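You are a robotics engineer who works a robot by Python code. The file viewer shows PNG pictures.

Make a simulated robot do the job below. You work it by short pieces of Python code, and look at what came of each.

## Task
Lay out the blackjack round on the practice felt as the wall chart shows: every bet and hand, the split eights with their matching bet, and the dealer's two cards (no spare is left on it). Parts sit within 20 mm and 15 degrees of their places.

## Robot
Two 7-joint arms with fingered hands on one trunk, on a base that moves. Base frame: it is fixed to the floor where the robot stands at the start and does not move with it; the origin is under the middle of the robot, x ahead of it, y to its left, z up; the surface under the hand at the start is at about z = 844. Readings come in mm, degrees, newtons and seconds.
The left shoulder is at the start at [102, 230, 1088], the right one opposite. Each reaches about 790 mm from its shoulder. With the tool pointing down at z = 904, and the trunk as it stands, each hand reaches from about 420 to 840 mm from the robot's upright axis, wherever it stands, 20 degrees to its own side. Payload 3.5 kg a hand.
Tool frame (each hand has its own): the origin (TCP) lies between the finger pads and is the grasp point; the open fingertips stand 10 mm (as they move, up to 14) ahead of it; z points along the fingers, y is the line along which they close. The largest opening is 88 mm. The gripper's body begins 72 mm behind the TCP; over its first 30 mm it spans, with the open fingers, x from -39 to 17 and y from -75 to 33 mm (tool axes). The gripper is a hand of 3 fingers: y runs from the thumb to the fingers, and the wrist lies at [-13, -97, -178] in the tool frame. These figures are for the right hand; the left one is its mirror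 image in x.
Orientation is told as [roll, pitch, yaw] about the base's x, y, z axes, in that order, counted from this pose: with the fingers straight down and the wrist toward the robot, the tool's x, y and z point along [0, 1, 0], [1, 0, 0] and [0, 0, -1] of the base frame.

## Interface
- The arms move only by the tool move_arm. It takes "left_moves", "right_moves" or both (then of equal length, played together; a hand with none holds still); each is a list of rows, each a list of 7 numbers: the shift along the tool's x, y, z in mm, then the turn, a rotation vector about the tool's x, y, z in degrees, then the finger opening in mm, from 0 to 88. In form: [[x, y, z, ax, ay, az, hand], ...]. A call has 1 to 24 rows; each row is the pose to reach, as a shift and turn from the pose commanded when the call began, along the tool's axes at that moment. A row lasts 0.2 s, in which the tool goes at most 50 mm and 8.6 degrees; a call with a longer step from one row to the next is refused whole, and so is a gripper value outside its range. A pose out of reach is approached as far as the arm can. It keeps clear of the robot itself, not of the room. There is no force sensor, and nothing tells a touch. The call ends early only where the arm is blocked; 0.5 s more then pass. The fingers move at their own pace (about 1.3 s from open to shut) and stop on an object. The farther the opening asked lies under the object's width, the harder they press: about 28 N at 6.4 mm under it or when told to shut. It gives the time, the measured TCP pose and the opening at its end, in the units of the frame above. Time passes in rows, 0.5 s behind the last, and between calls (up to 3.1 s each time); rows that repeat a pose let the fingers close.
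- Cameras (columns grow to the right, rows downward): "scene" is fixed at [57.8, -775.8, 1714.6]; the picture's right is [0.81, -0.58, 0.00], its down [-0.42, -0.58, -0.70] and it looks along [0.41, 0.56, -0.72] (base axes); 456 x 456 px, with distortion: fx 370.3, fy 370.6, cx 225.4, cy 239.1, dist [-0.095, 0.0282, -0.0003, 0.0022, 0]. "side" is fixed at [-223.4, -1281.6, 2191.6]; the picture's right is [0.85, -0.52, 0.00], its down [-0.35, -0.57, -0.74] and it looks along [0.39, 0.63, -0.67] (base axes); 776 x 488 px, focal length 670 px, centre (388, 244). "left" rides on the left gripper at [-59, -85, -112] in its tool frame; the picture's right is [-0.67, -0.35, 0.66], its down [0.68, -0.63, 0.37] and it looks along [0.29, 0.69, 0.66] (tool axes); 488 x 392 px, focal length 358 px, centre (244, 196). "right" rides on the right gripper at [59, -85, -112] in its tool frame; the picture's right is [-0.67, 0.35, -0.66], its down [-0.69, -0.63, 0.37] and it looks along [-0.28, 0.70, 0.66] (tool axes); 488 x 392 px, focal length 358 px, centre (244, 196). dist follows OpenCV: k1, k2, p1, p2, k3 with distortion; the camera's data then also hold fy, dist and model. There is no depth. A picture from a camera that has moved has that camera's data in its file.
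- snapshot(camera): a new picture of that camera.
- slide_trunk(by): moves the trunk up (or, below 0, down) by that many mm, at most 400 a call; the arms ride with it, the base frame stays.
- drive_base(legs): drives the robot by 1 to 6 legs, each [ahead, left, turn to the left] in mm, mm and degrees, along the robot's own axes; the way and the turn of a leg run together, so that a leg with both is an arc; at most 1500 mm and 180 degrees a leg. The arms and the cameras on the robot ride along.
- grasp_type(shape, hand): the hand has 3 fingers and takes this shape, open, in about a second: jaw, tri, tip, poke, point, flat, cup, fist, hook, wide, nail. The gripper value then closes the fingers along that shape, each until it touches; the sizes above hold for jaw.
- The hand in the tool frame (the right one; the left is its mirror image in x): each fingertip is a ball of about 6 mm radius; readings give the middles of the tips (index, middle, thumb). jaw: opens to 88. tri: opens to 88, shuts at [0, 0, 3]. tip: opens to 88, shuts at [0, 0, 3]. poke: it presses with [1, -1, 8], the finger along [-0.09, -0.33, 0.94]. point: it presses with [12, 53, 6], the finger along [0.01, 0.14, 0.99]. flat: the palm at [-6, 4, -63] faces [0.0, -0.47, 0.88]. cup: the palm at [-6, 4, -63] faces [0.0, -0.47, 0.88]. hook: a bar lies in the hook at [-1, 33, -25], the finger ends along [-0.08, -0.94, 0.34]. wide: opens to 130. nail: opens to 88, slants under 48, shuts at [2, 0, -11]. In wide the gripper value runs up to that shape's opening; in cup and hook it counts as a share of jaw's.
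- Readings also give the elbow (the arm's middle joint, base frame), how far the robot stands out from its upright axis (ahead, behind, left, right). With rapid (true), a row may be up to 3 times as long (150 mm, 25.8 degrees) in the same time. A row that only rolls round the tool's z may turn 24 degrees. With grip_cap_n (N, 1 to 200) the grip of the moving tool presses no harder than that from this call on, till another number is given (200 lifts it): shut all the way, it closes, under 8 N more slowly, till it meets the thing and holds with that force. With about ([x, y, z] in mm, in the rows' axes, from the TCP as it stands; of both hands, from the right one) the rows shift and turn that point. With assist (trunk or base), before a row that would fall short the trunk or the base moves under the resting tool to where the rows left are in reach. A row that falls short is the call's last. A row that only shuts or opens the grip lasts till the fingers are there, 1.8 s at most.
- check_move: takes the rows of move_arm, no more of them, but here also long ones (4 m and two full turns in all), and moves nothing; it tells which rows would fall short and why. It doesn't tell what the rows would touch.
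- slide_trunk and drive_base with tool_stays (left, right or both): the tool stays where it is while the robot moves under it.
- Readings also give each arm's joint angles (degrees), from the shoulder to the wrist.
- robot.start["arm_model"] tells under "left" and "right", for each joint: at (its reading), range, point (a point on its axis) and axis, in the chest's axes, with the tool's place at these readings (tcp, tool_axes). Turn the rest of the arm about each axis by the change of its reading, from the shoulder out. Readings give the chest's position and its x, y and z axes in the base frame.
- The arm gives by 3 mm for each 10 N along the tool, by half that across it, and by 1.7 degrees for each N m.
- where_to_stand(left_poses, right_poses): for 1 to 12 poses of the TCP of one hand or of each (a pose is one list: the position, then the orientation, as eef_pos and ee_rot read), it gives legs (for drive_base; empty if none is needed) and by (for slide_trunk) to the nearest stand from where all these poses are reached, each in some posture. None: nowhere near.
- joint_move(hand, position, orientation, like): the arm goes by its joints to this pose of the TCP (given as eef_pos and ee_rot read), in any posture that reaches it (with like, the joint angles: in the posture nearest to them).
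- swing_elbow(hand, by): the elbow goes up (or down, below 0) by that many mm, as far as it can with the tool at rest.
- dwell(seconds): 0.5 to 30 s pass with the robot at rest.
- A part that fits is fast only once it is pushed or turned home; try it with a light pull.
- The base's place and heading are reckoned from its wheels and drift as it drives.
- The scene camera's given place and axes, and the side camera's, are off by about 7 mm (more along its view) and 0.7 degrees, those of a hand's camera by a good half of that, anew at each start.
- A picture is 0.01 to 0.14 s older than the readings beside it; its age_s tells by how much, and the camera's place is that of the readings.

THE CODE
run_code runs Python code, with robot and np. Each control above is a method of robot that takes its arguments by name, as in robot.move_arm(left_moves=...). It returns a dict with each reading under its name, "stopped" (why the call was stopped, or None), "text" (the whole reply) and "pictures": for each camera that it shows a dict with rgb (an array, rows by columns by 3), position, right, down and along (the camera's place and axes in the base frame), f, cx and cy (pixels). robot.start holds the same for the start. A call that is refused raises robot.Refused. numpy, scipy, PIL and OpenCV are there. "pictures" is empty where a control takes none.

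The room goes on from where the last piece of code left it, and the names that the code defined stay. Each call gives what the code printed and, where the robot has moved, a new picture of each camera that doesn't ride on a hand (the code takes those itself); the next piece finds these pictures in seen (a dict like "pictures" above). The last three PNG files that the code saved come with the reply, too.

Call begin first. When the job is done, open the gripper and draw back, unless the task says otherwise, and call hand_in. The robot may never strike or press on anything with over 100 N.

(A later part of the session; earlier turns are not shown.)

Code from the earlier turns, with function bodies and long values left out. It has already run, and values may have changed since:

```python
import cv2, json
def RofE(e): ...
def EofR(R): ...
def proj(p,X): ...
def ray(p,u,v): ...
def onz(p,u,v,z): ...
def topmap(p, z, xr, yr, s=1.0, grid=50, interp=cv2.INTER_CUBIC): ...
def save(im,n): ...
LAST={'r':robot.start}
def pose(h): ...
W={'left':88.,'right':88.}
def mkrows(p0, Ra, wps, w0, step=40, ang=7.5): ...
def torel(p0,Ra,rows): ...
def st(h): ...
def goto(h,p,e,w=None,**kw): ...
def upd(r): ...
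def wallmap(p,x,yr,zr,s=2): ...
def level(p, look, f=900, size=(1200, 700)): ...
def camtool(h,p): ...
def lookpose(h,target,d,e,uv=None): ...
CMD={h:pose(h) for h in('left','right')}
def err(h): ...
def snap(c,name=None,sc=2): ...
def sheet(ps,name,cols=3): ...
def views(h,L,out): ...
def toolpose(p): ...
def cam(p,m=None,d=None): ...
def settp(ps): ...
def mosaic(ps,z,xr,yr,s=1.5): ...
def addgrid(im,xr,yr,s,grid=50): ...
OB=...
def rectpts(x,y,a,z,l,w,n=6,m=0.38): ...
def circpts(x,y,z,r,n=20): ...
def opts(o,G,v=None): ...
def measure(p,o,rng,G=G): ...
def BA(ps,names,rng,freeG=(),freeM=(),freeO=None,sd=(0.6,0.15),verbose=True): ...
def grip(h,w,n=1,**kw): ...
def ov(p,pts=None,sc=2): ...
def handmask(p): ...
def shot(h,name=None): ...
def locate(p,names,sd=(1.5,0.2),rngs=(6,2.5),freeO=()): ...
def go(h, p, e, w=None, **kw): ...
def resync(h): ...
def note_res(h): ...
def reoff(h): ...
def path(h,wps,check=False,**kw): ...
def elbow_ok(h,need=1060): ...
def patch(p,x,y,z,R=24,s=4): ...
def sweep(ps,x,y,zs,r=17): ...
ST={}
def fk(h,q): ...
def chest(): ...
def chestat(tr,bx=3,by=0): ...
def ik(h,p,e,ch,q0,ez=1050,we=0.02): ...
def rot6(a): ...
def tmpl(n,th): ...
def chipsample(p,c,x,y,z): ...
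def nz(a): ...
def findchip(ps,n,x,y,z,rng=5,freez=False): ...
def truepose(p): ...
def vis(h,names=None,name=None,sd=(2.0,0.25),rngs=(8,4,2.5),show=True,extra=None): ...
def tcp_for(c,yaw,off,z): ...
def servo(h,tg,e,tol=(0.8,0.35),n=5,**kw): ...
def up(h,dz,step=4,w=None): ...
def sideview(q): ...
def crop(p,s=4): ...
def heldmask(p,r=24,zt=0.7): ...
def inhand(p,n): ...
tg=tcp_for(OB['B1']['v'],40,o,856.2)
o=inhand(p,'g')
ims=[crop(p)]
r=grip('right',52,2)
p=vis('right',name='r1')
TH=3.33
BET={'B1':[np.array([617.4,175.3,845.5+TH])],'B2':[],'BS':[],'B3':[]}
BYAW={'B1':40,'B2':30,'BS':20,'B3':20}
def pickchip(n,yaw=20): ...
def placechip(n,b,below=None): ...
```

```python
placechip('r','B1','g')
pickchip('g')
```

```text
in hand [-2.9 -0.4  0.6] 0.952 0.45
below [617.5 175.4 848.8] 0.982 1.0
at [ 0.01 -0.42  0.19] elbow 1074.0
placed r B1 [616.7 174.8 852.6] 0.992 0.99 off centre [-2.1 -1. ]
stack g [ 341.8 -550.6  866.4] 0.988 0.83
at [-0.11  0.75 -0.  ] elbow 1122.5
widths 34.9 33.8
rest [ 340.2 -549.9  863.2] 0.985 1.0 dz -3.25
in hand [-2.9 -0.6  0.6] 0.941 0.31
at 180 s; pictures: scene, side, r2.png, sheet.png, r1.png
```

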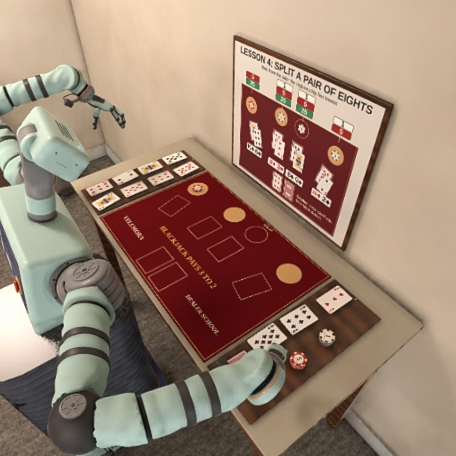

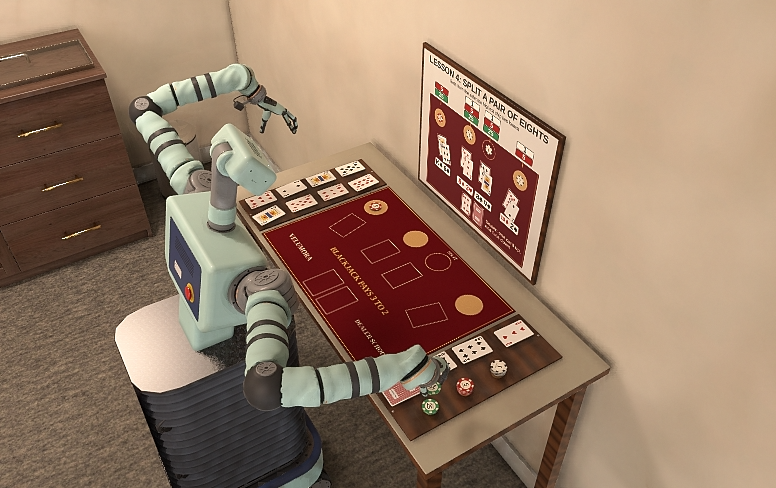

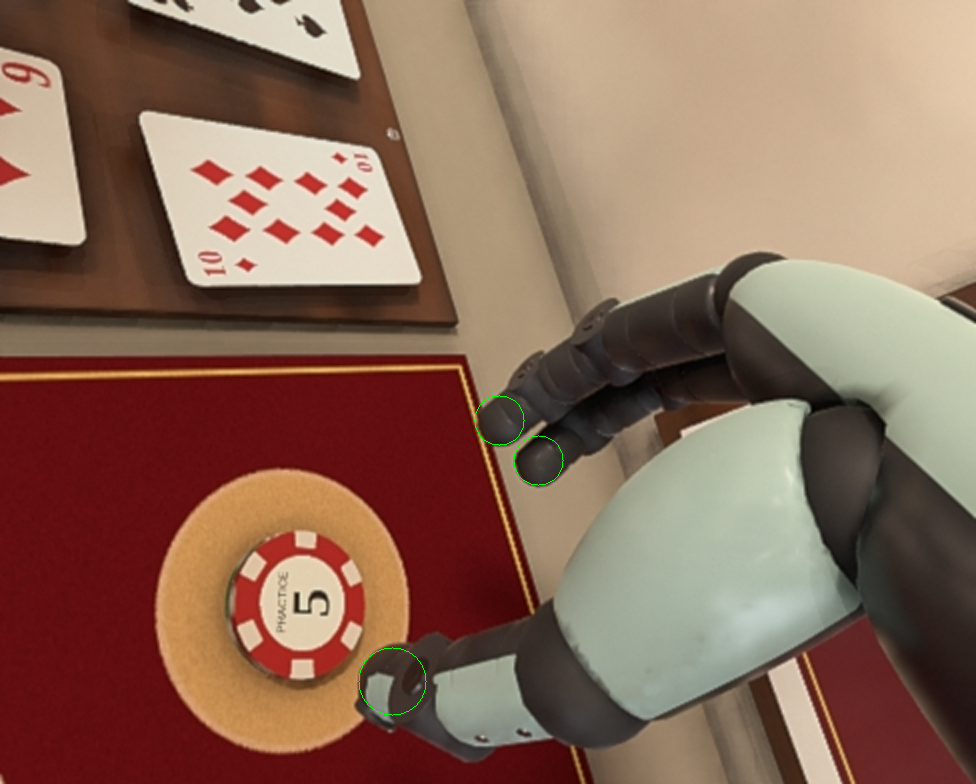

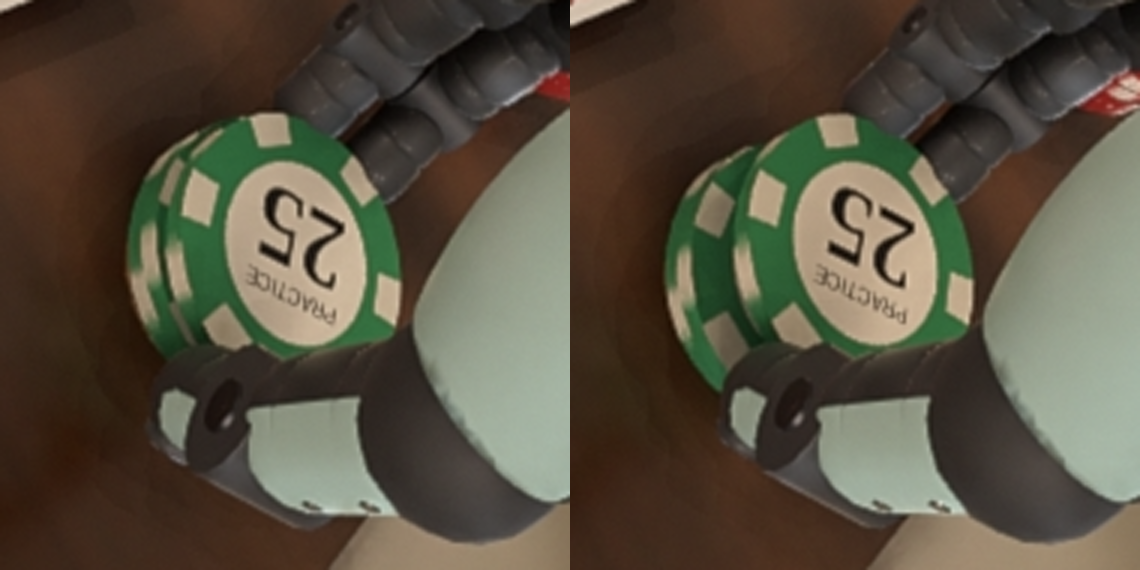

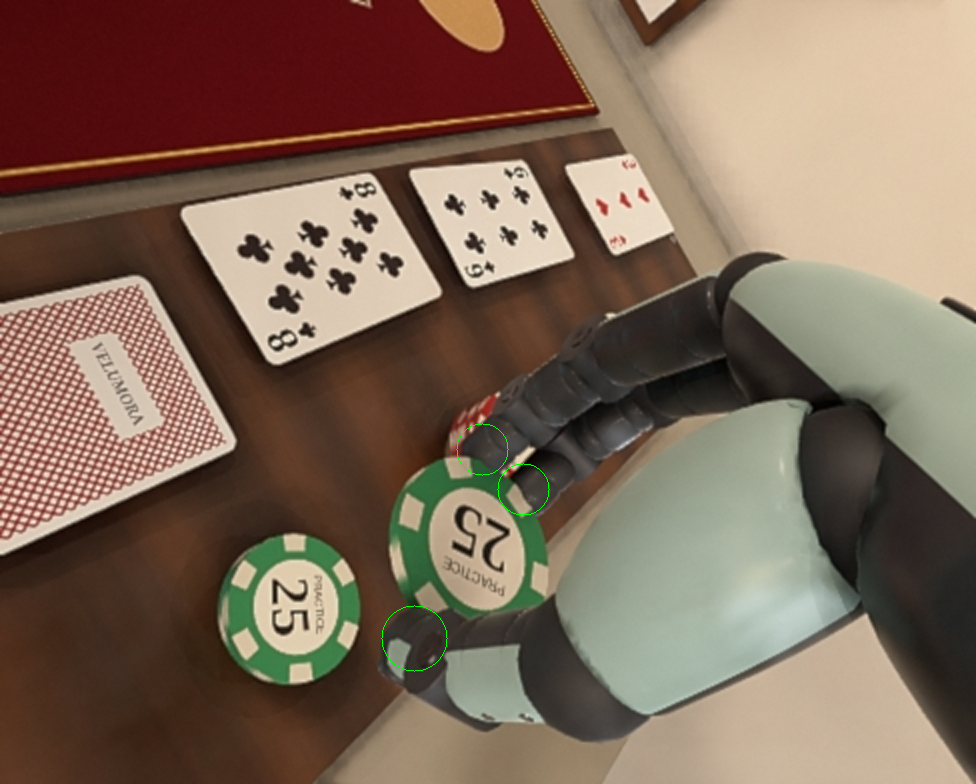

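```python
placechip('g','B2')
pickchip('r')
placechip('r','B2','g')
```

```text
in hand [-3.2 -0.8  0.6] 0.954 0.43
at [-0.17 -0.38  0.22] elbow 1101.4
placed g B2 [644.1 -20.7 849.1] 0.986 0.98 off centre [-0.2 -1.9]
stack r [ 441.6 -548.8  873.1] 0.994 0.86
at [ 0.76  0.   -0.18] elbow 1161.6
widths 34.3 34.9
rest [ 441.  -548.6  869.4] 0.993 1.0 dz -3.7
in hand [-3.3 -0.   0.6] 0.989 0.34
in hand [-3.5 -0.5  0.6] 0.988 0.38
below [644.2 -20.7 848.8] 0.984 1.0
at [0.09 0.31 0.69] elbow 1100.6
placed r B2 [643.  -19.9 852.5] 0.993 0.96 off centre [-1.3 -1.1]
at 219 s; pictures: scene, side, sheet.png, r1.png, r2.png
```

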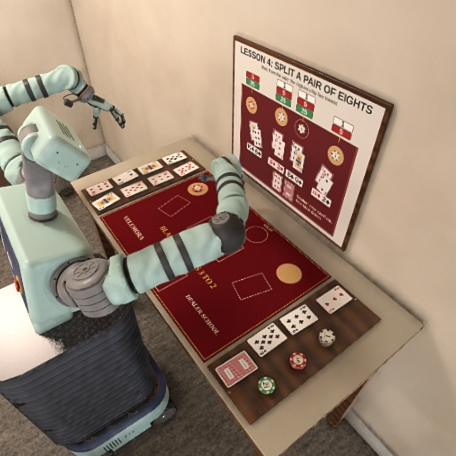

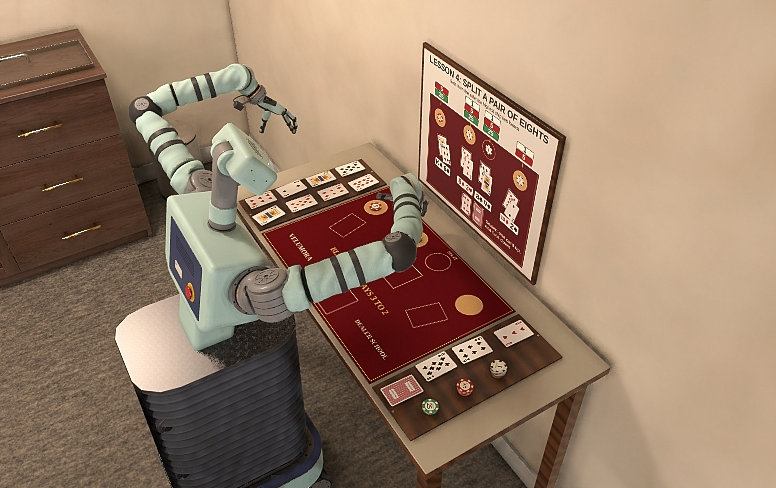

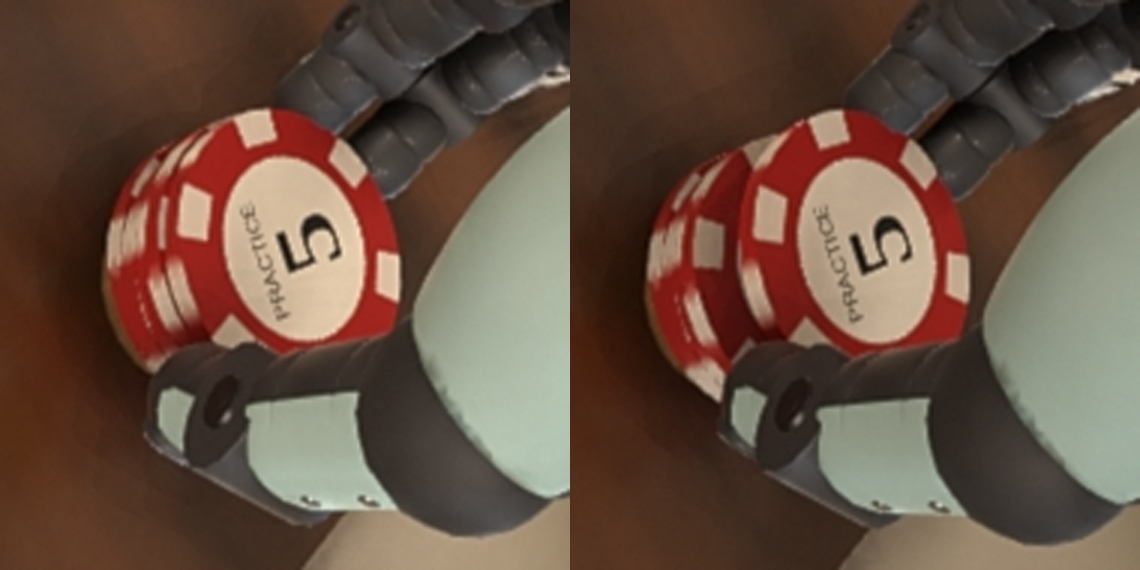

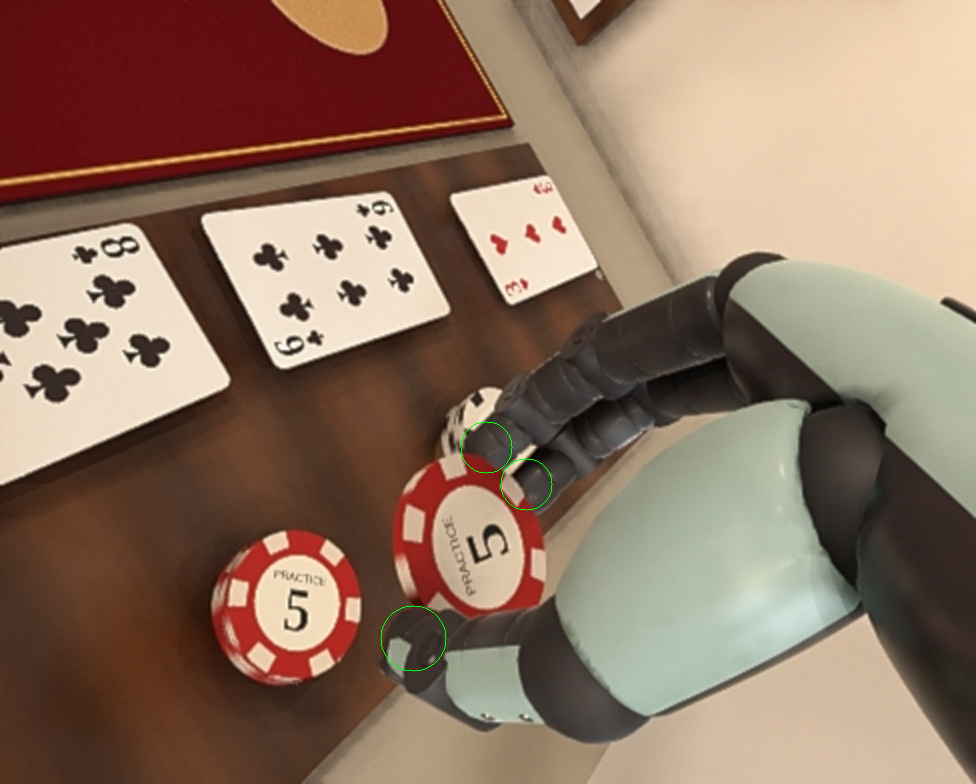

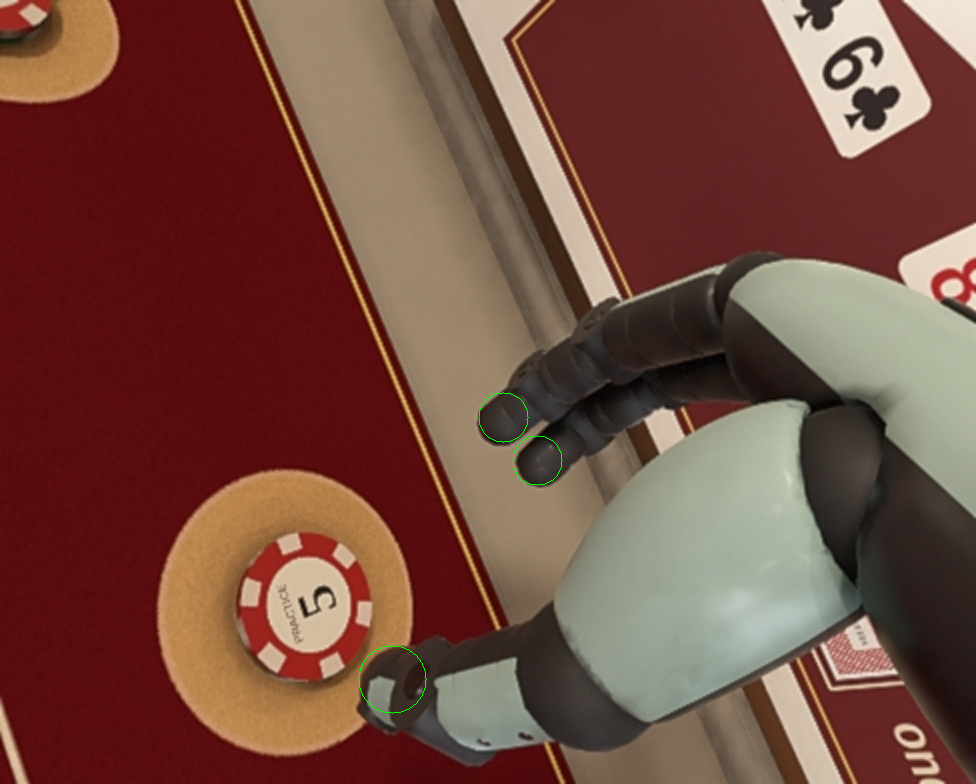

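```python
import inspect
def placechip(n,b,below=None):
    h='right'; yaw=BYAW[b]; e=[0,0,yaw]; k=len(BET[b]); xy=np.array(OB[b]['v'][:2]); z=max(856.0,845.5+k*TH+3.95+2.8)
    go(h,[xy[0],xy[1],940],e,step=28); elbow_ok(h,1070)
    go(h,[xy[0],xy[1],925],e,step=28); p=vis(h,extra=heldmask,show=False); o=inhand(p,n)
    if k:
        c,s,f=findchip(p,below,*BET[b][-1],rng=5); print('below',c.round(1),s,f); assert s>0.9; xy=(c[:2]*2+xy)/3
    tg=tcp_for(xy,yaw,o,z)
    go(h,tg+[0,0,20],e,step=20); vis(h,extra=heldmask,show=False)
    go(h,tg+[0,0,4],e,step=8); vis(h,extra=heldmask,show=False)
    p=servo(h,tg,e,tol=(1.5,0.7),n=3,extra=heldmask,show=False); print('at',(truepose(p)[0]-tg).round(2),'read',p['read'][0]-tg,'elbow',LAST['r']['right_elbow'][2])
    grip(h,52,2); up(h,12,6); up(h,55,20); p=vis(h,name='r2',show=False); c,s,f=findchip(p,n,*xy,845.5+(k+1)*TH,rng=8,freez=True)
    c2=findchip(p,n,c[0],c[1],845.5+(k+1)*TH,rng=1)[0]
    print('placed',n,b,c.round(1),s,f,'off centre',(c2[:2]-OB[b]['v'][:2]).round(1)); BET[b].append(c2)
pickchip('w')
```

```text
stack w [ 545.7 -545.1  869.7] 0.993 0.86
at [-0.69 -0.28 -0.22] elbow 1125.1
widths 35.1 33.9
rest [ 546.2 -546.1  865.3] 0.989 1.0 dz -4.37
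in hand [-2.7  0.3  0.6] 0.981 0.33
at 232 s; pictures: scene, side, sheet.png, r1.png
```

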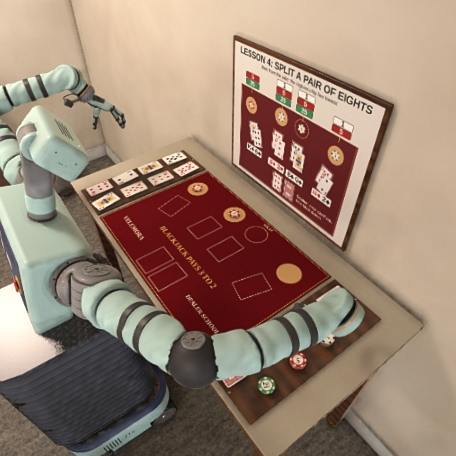

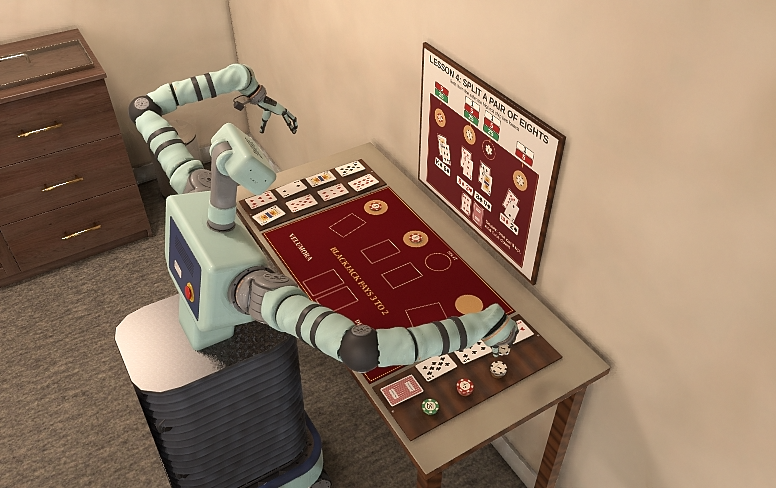

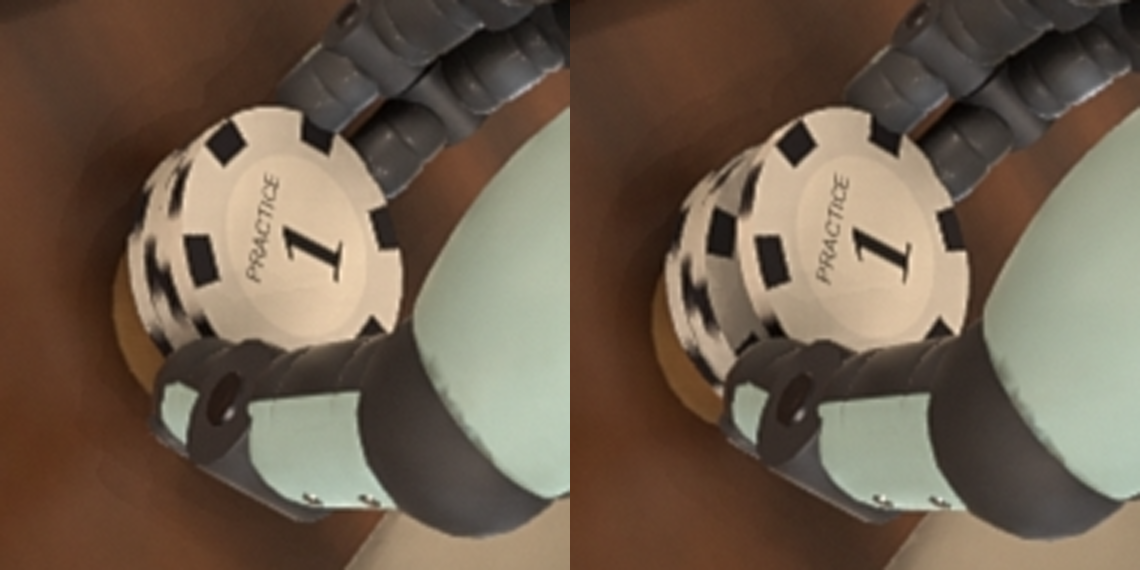

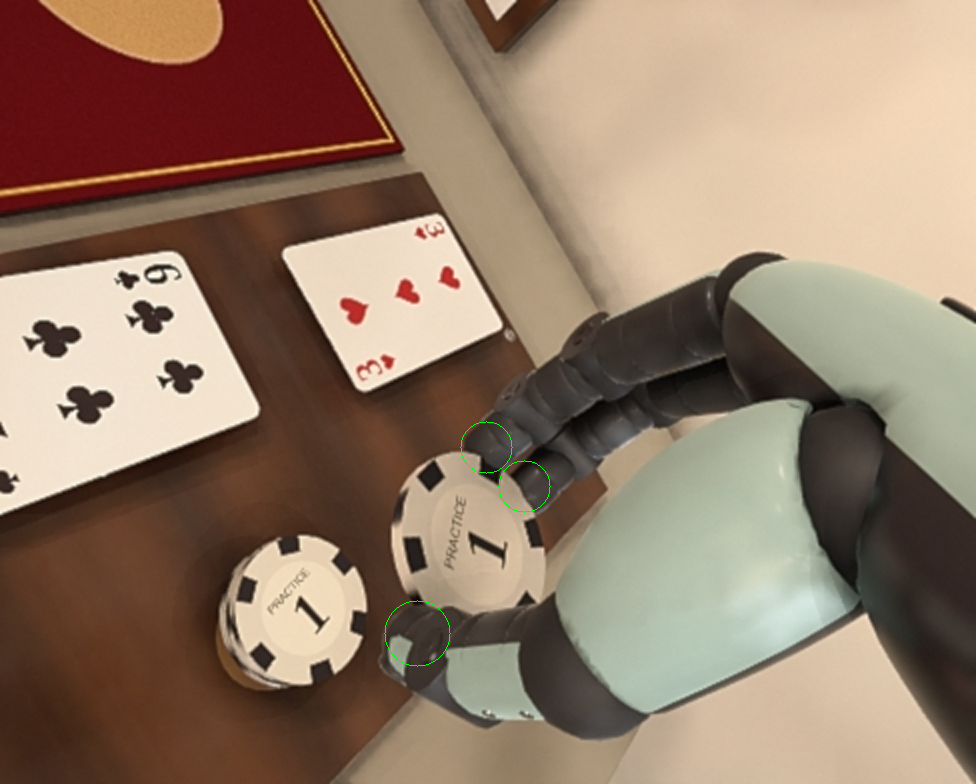

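```python
placechip('w','B2','r')
pickchip('r')
placechip('r','B3')
```

```text
in hand [-2.7  0.2  0.6] 0.964 0.44
below [643.  -19.8 852.2] 0.993 0.98
at [ 0.26 -0.73  0.15] read [ 1.01235142 -1.12595585 -0.51      ] elbow 1100.4
placed w B2 [642.8 -20.3 854.6] 0.99 1.0 off centre [-2.1 -1.4]
stack r [ 440.9 -548.8  869.7] 0.994 0.79
at [-0.41  0.65  0.13] elbow 1159.8
widths 35.2 34.8
rest [ 440.8 -549.8  866.5] 0.993 1.0 dz -3.25
in hand [-4.4 -0.2  0.6] 0.987 0.34
in hand [-4.   0.1  0.6] 0.992 0.33
at [0.16 0.15 0.29] read [ 0.87402932 -0.82625049  0.4       ] elbow 1121.3
placed r B3 [ 619.8 -323.5  849.3] 0.993 0.99 off centre [-0.6 -0. ]
at 267 s; pictures: scene, side, sheet.png, r1.png, r2.png
```

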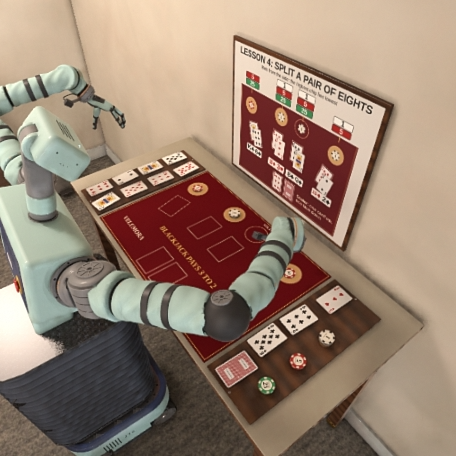

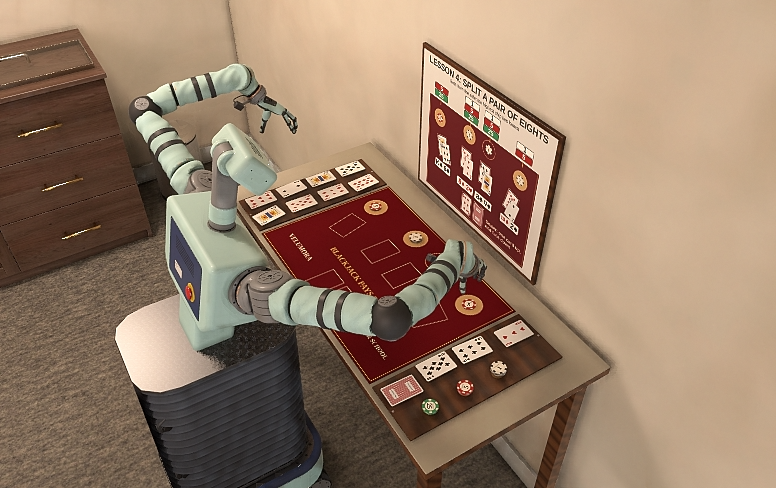

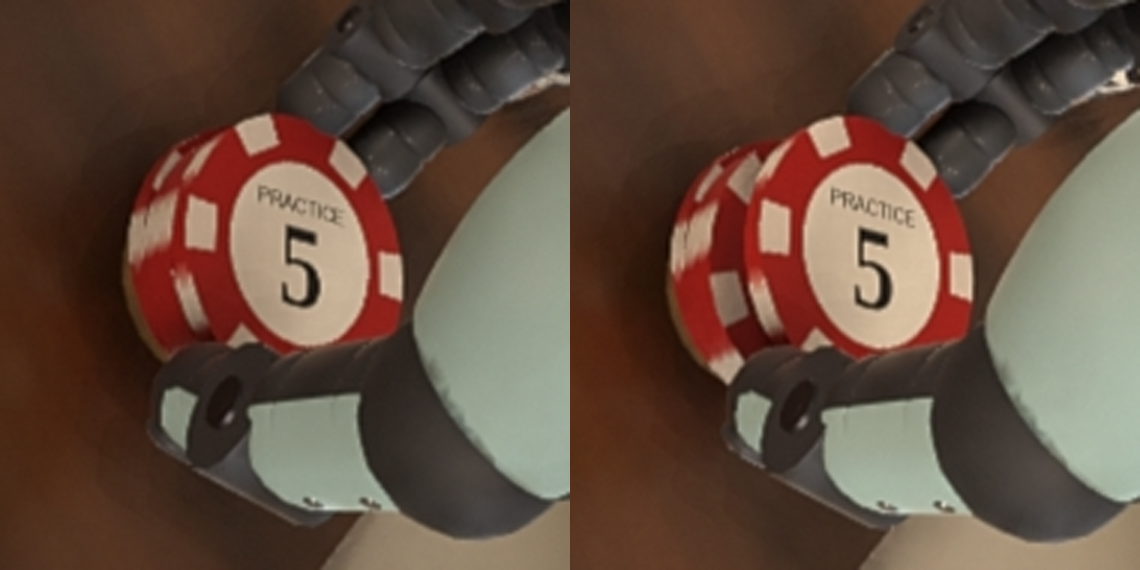

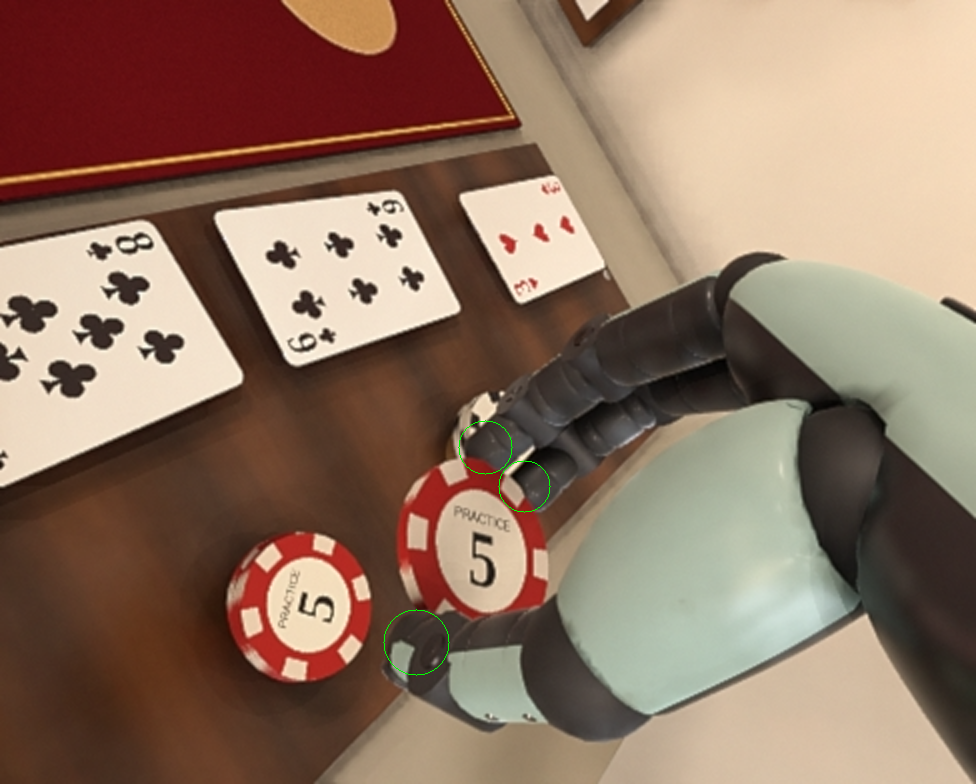

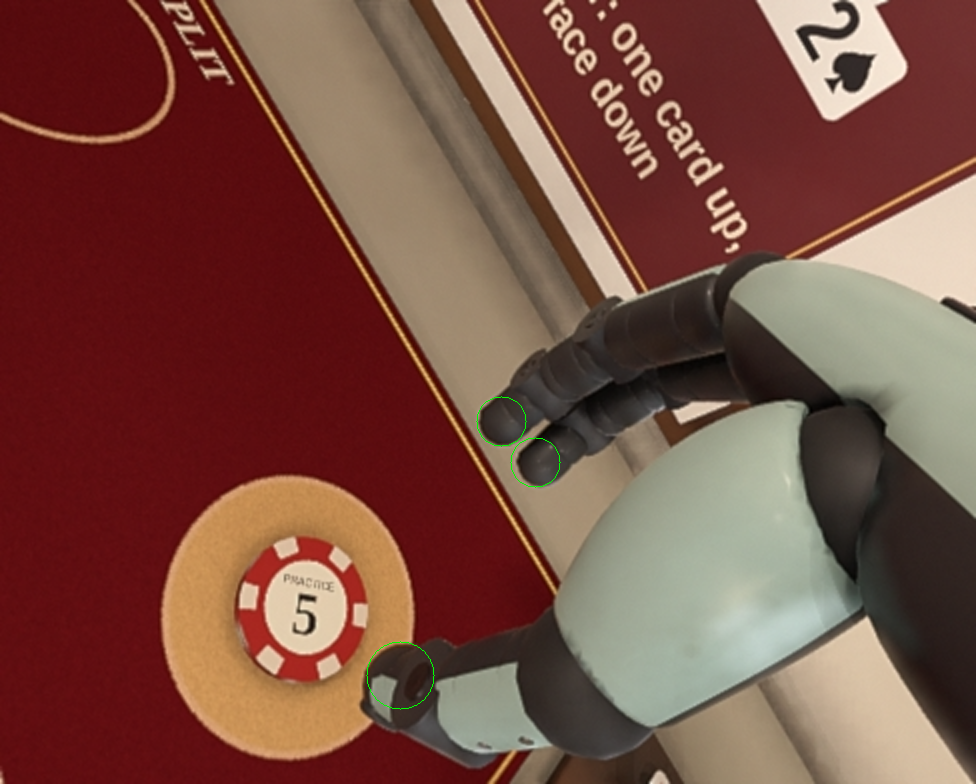

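```python
pickchip('w')
placechip('w','B3','r')
pickchip('g')
```

```text
stack w [ 545.4 -546.   866.4] 0.992 0.82
at [-0.66 -0.45  0.13] elbow 1127.4
widths 33.8 33.2
rest [ 545.8 -546.4  862.1] 0.99 1.0 dz -4.27
in hand [-2.5 -0.2  0.6] 0.981 0.32
in hand [-2.7 -0.5  0.6] 0.988 0.38
below [ 620.1 -323.5  848.8] 0.992 1.0
at [-0.38  0.03  0.52] read [-0.55008091 -1.00116699  1.        ] elbow 1116.6
placed w B3 [ 619.6 -323.6  851.9] 0.992 0.97 off centre [-1.3 -0. ]
stack g [ 340.3 -550.   863.1] 0.987 0.9
at [0.37 0.29 0.24] elbow 1144.0
widths 35.5 35.2
rest [ 341.2 -549.3  859.8] 0.983 1.0 dz -3.32
in hand [-2.8  1.1  0.6] 0.965 0.34
at 299 s; pictures: scene, side, r2.png, sheet.png, r1.png
```

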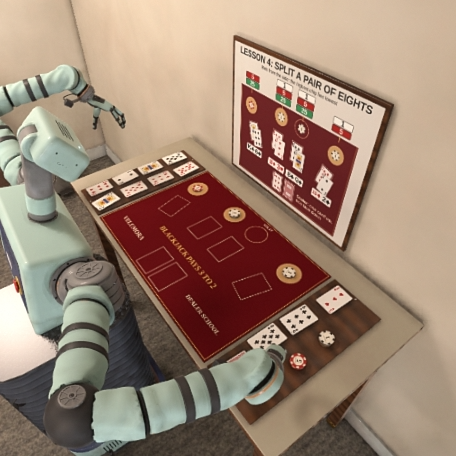

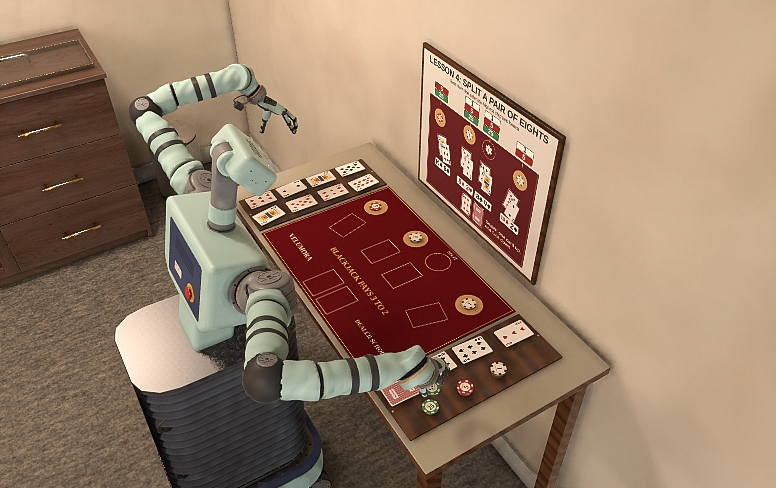

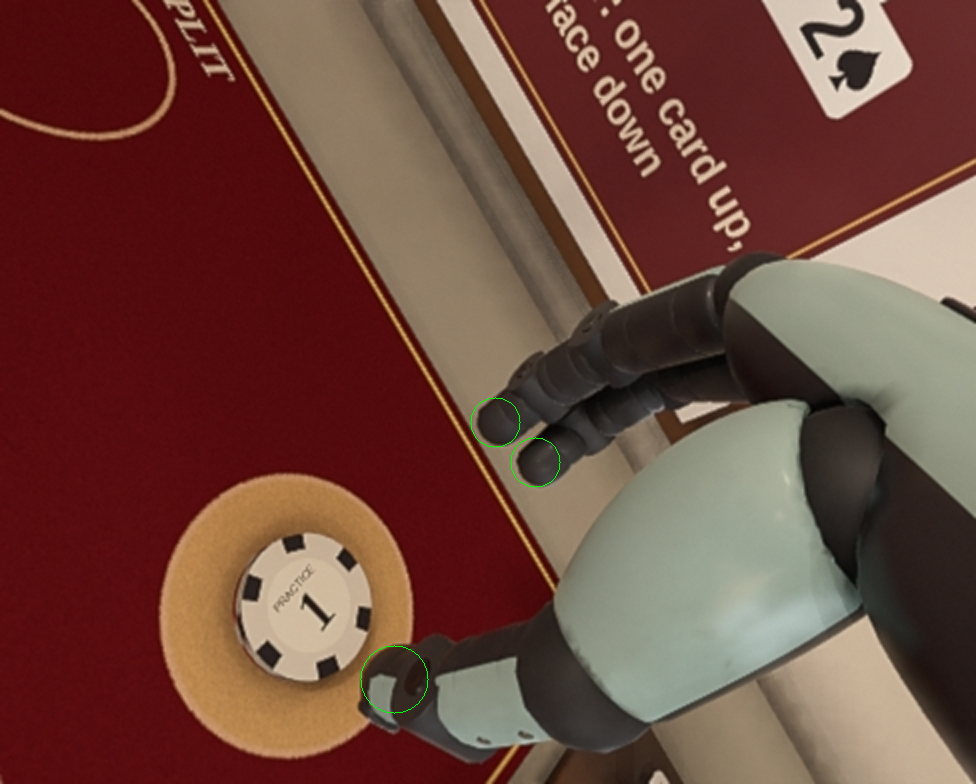

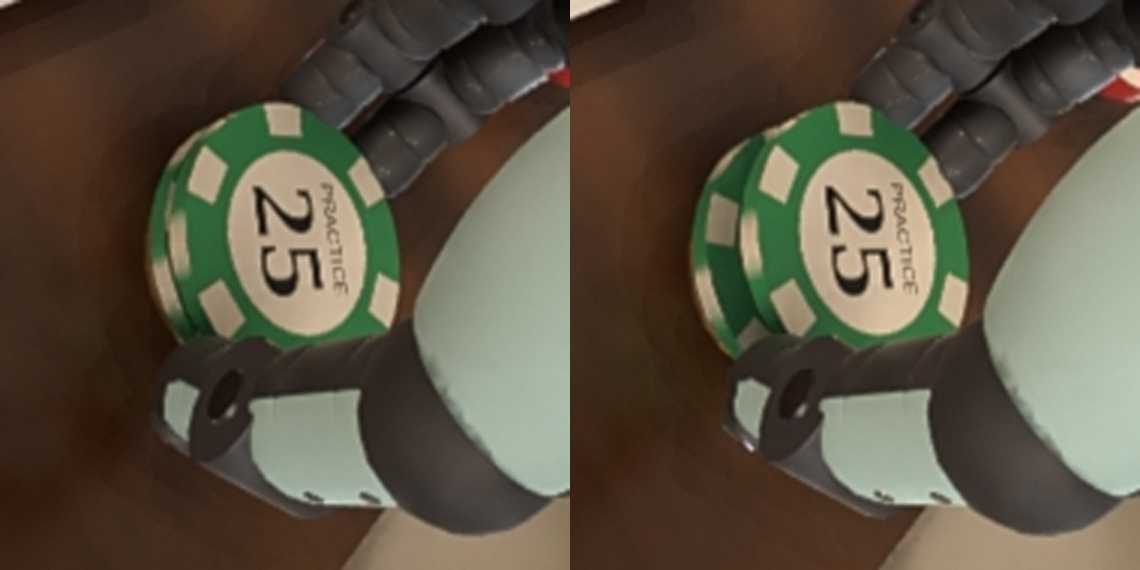

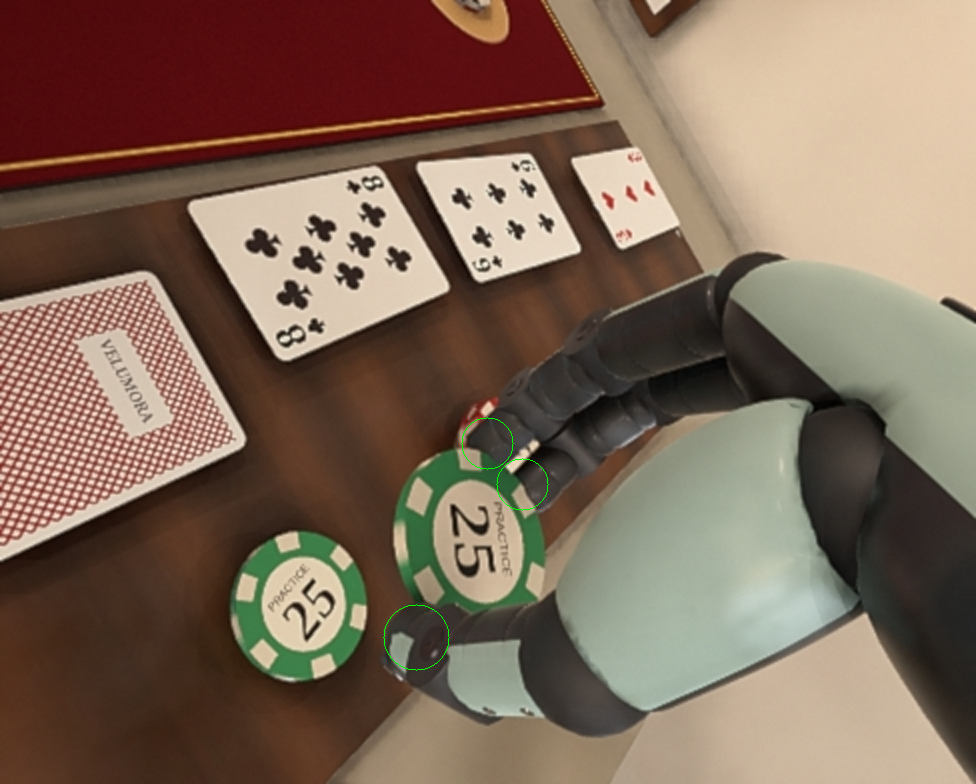

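```python
placechip('g','BS')
pickchip('r')
placechip('r','BS','g')
pickchip('w')
```

```text
in hand [-2.9  1.1  0.6] 0.967 0.4
at [ 0.26 -0.36  0.03] read [-0.29761932 -0.84813367  1.4       ] elbow 1097.0
placed g BS [ 643.5 -137.6  847.8] 0.984 1.0 off centre [-1.8  1.2]
stack r [ 440.7 -549.7  866.4] 0.994 0.8
at [-0.21  0.22  0.26] elbow 1161.1
widths 35.9 34.3
rest [ 440.5 -550.4  863. ] 0.993 1.0 dz -3.4
in hand [-2.9  0.1  0.6] 0.987 0.36
in hand [-3.   0.   0.6] 0.988 0.4
below [ 643.  -137.5  848.8] 0.981 1.0
at [-0.07 -0.07  0.23] read [-0.17366407 -1.61716873  0.6       ] elbow 1094.7
placed r BS [ 642.6 -137.6  851.4] 0.993 0.97 off centre [-2.6  1.1]
stack w [ 545.  -546.2  863. ] 0.99 0.88
at [-0.01 -0.68 -0.26] elbow 1122.6
widths 34.7 35.2
rest [ 545.  -547.   858.4] 0.992 1.0 dz -4.67
in hand [-2.3 -0.8  0.6] 0.986 0.35
at 348 s; pictures: scene, side, r2.png, sheet.png, r1.png
```

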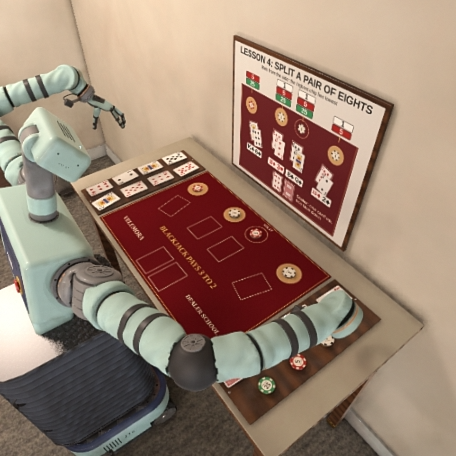

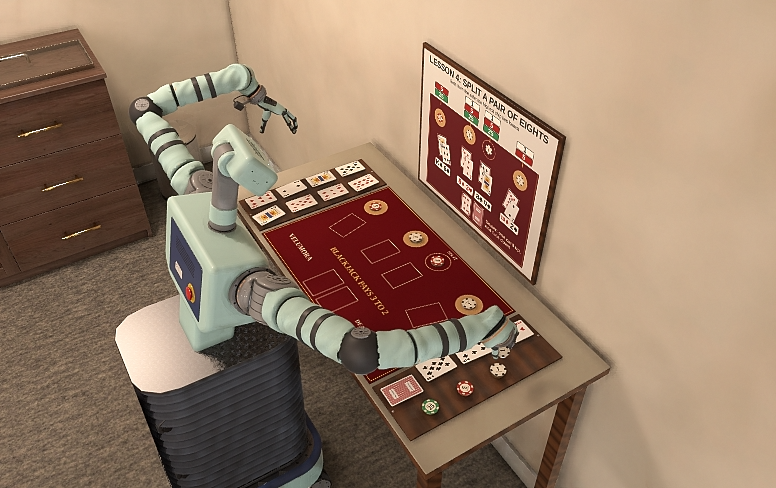

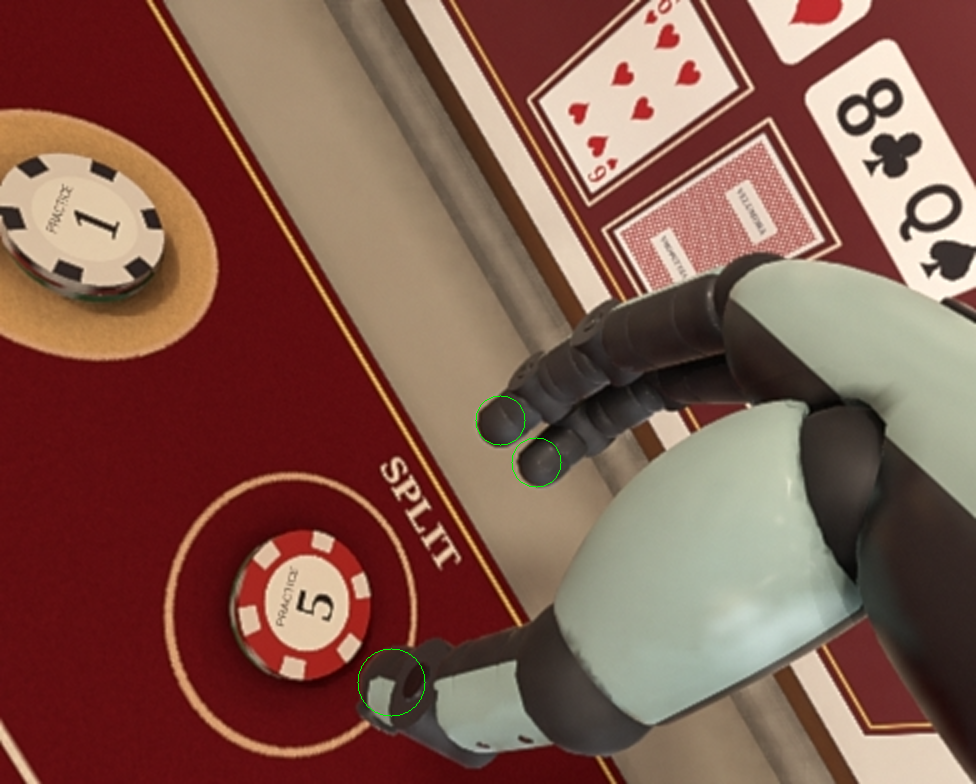

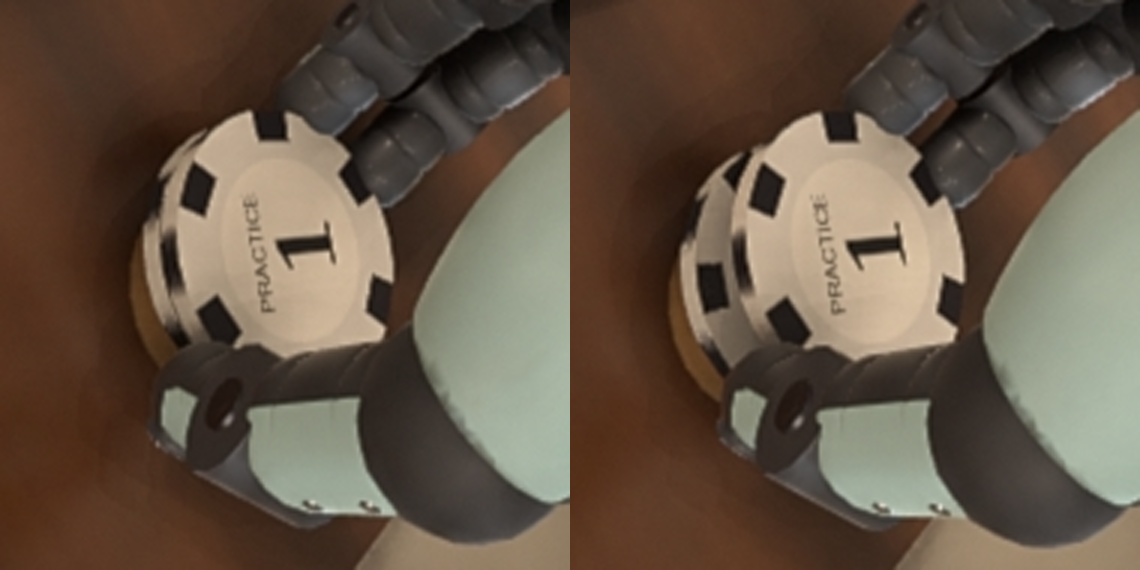

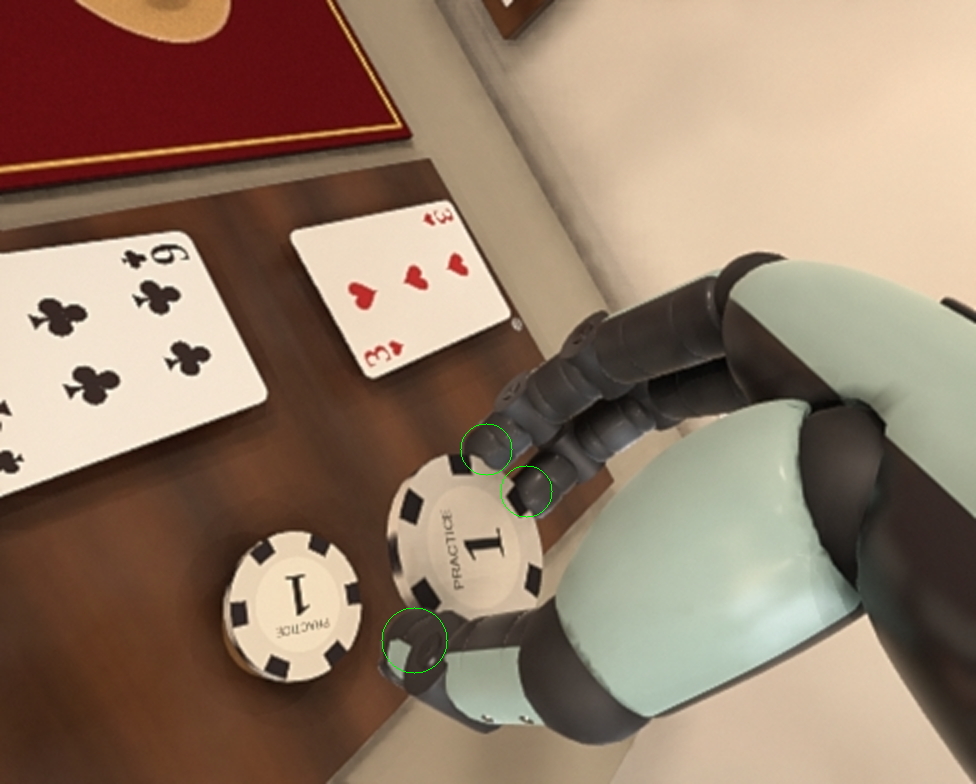

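```python
placechip('w','BS','r')
up('right',60,30); go('right',[470,-470,1000],[0,0,30],72,grip_cap_n=200); st('right')
def views2(h,L,out):
    n=[]
    for tg,d,e in L:
        q=lookpose(h,tg,d,e)
        c=goto(h,q,e,check=True)['text'].split('\n')[0]
        if not c.startswith('every') or q[2]<925 or q[0]>690: print('skip',q.round(),e,c[:150]); continue
        goto(h,q,e); elbow_ok(h,1050); p=snap(h); out.append(p); n.append(p)
        print(q.round(),e,err(h),LAST['r'][h+'_joint angles'],LAST['r'][h+'_elbow'])
    return n
grip('left',88); CL=[]
n=views2('left',[([370,370,857],300,[0,0,-10]),([420,370,857],300,[0,0,-60]),([580,370,857],300,[0,0,-40]),([600,370,857],300,[0,0,15]),([480,360,857],300,[0,10,35]),([500,150,845],300,[0,0,-10]),([520,150,845],300,[0,0,-80]),([540,0,845],330,[15,10,-110]),([340,-60,845],300,[0,0,-90]),([540,0,845],310,[0,-10,-45]),([560,0,845],300,[0,20,-10]),([530,260,850],330,[0,0,-20])],CL)
sheet(n,'sheet',4)
```

```text
in hand [-2.4 -0.9  0.6] 0.988 0.42
below [ 642.3 -137.5  852.2] 0.992 1.0
at [ 0.16 -0.55  0.02] read [ 0.35728437 -1.76858246  0.09      ] elbow 1094.3
placed w BS [ 642.6 -138.3  853.9] 0.993 0.99 off centre [-3.1  0.5]
right [472.3, -472.4, 1001.2] [0.3, 0.3, 29.9] w 70.9 j [92.5, 117.1, -77.0, 98.6, 146.2, -68.7, -12.7] elb [107.4, -521.1, 1165.9]
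skip [281. 434. 981.] [0, 0, -10] left hand would fall short: row 3, 4 (row 3: joint 2 at its end (1 is at the shoulder); short by 14.0 mm and 2.0 degrees; another posture of the arm r
[412. 479. 981.] [0, 0, -60] (array([-0.1,  0.1, -1.1]), array([-0.1 ,  0.17,  0.1 ])) [110.4, 120.4, -98.2, 96.0, 164.7, -88.0, -42.5] [88.0, 523.7, 1155.7]
[535. 469. 981.] [0, 0, -40] (array([-0.1, -0.1, -2.4]), array([-0.04,  0.42,  0.1 ])) [106.7, 102.4, -96.4, 82.0, 153.4, -70.7, -28.1] [182.2, 513.4, 1167.9]
[493. 390. 981.] [0, 0, 15] (array([ 0.1, -0.5, -0.7]), array([-0.17,  0.26,  0.2 ])) [109.6, 109.3, -89.4, 122.8, 97.6, -75.8, 79.8] [147.3, 516.5, 1171.7]
[391. 355. 996.] [0, 10, 35] (array([-2.7,  0.9, -1.9]), array([ 0.05,  0.28, -0.14])) [113.1, 114.8, -81.6, 138.0, 121.2, -105.7, 115.9] [112.1, 518.3, 1174.5]
LOW ELBOW left [283.9, 443.2, 947.0]
elbow 947.0 -> 949.6 (array([ 1.6, -0.9, -0.7]), array([-0.29,  0.66,  0.1 ]))
[411. 214. 969.] [0, 0, -10] (array([ 1.6, -0.9, -0.7]), array([-0.29,  0.66,  0.1 ])) [51.7, 52.9, -2.0, 144.1, 137.3, -163.0, 126.8] [286.1, 439.8, 949.6]
STOPPED: stopped in row 3 (left hand): the arm was blocked; the commanded pose is now the measured one
!! off [-120.59809043  -26.33481795    9.49582479] time_s: 373.8
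left_eef_pos: [428.8, 228.7, 978.8]
left_ee_rot: [0.2, 0.2, -19.5]
left_width: 83.4
left_shape: jaw
left_fingertips: [[-4.3, 48.5, 2.9], [9.2, 49.7, 3.4], [0.4, -50.4, 0.6]]
left_joint angles: [49.4, 48.2, 6.6, 138.7, 138.6, -163.1, 109.2]
left_elbow: [281.9, 429.8, 927.9]
right_eef_pos: [471.8, -471.3, 1002.4]
right_ee_rot: [0.2, 0.5, 30.0]
right_width: 70.9
right_shape: jaw
right_f
Traceback (most recent call last):
  File "code43", line 10, in views2
    goto(h,q,e); elbow_ok(h,1050); p=snap(h); out.append(p); n.append(p)
    ~~~~^^^^^^^
  File "code3", line 41, in goto
    return path(h,[(p,R,W[h] if w is None else w)],**kw)
  File "code19", line 13, in path
    r=_path(h,wps,check=check,**kw)
  File "code12", line 17, in path
    print('!! off',t-p0,r['text'][:400]); resync(h); raise RuntimeError('move fell short')
                                                     ^^^^^^^^^^^^^^^^^^^^^^^^^^^^^^^^^^^^^
RuntimeError: move fell short
at 374 s; pictures: scene, side, r2.png
```

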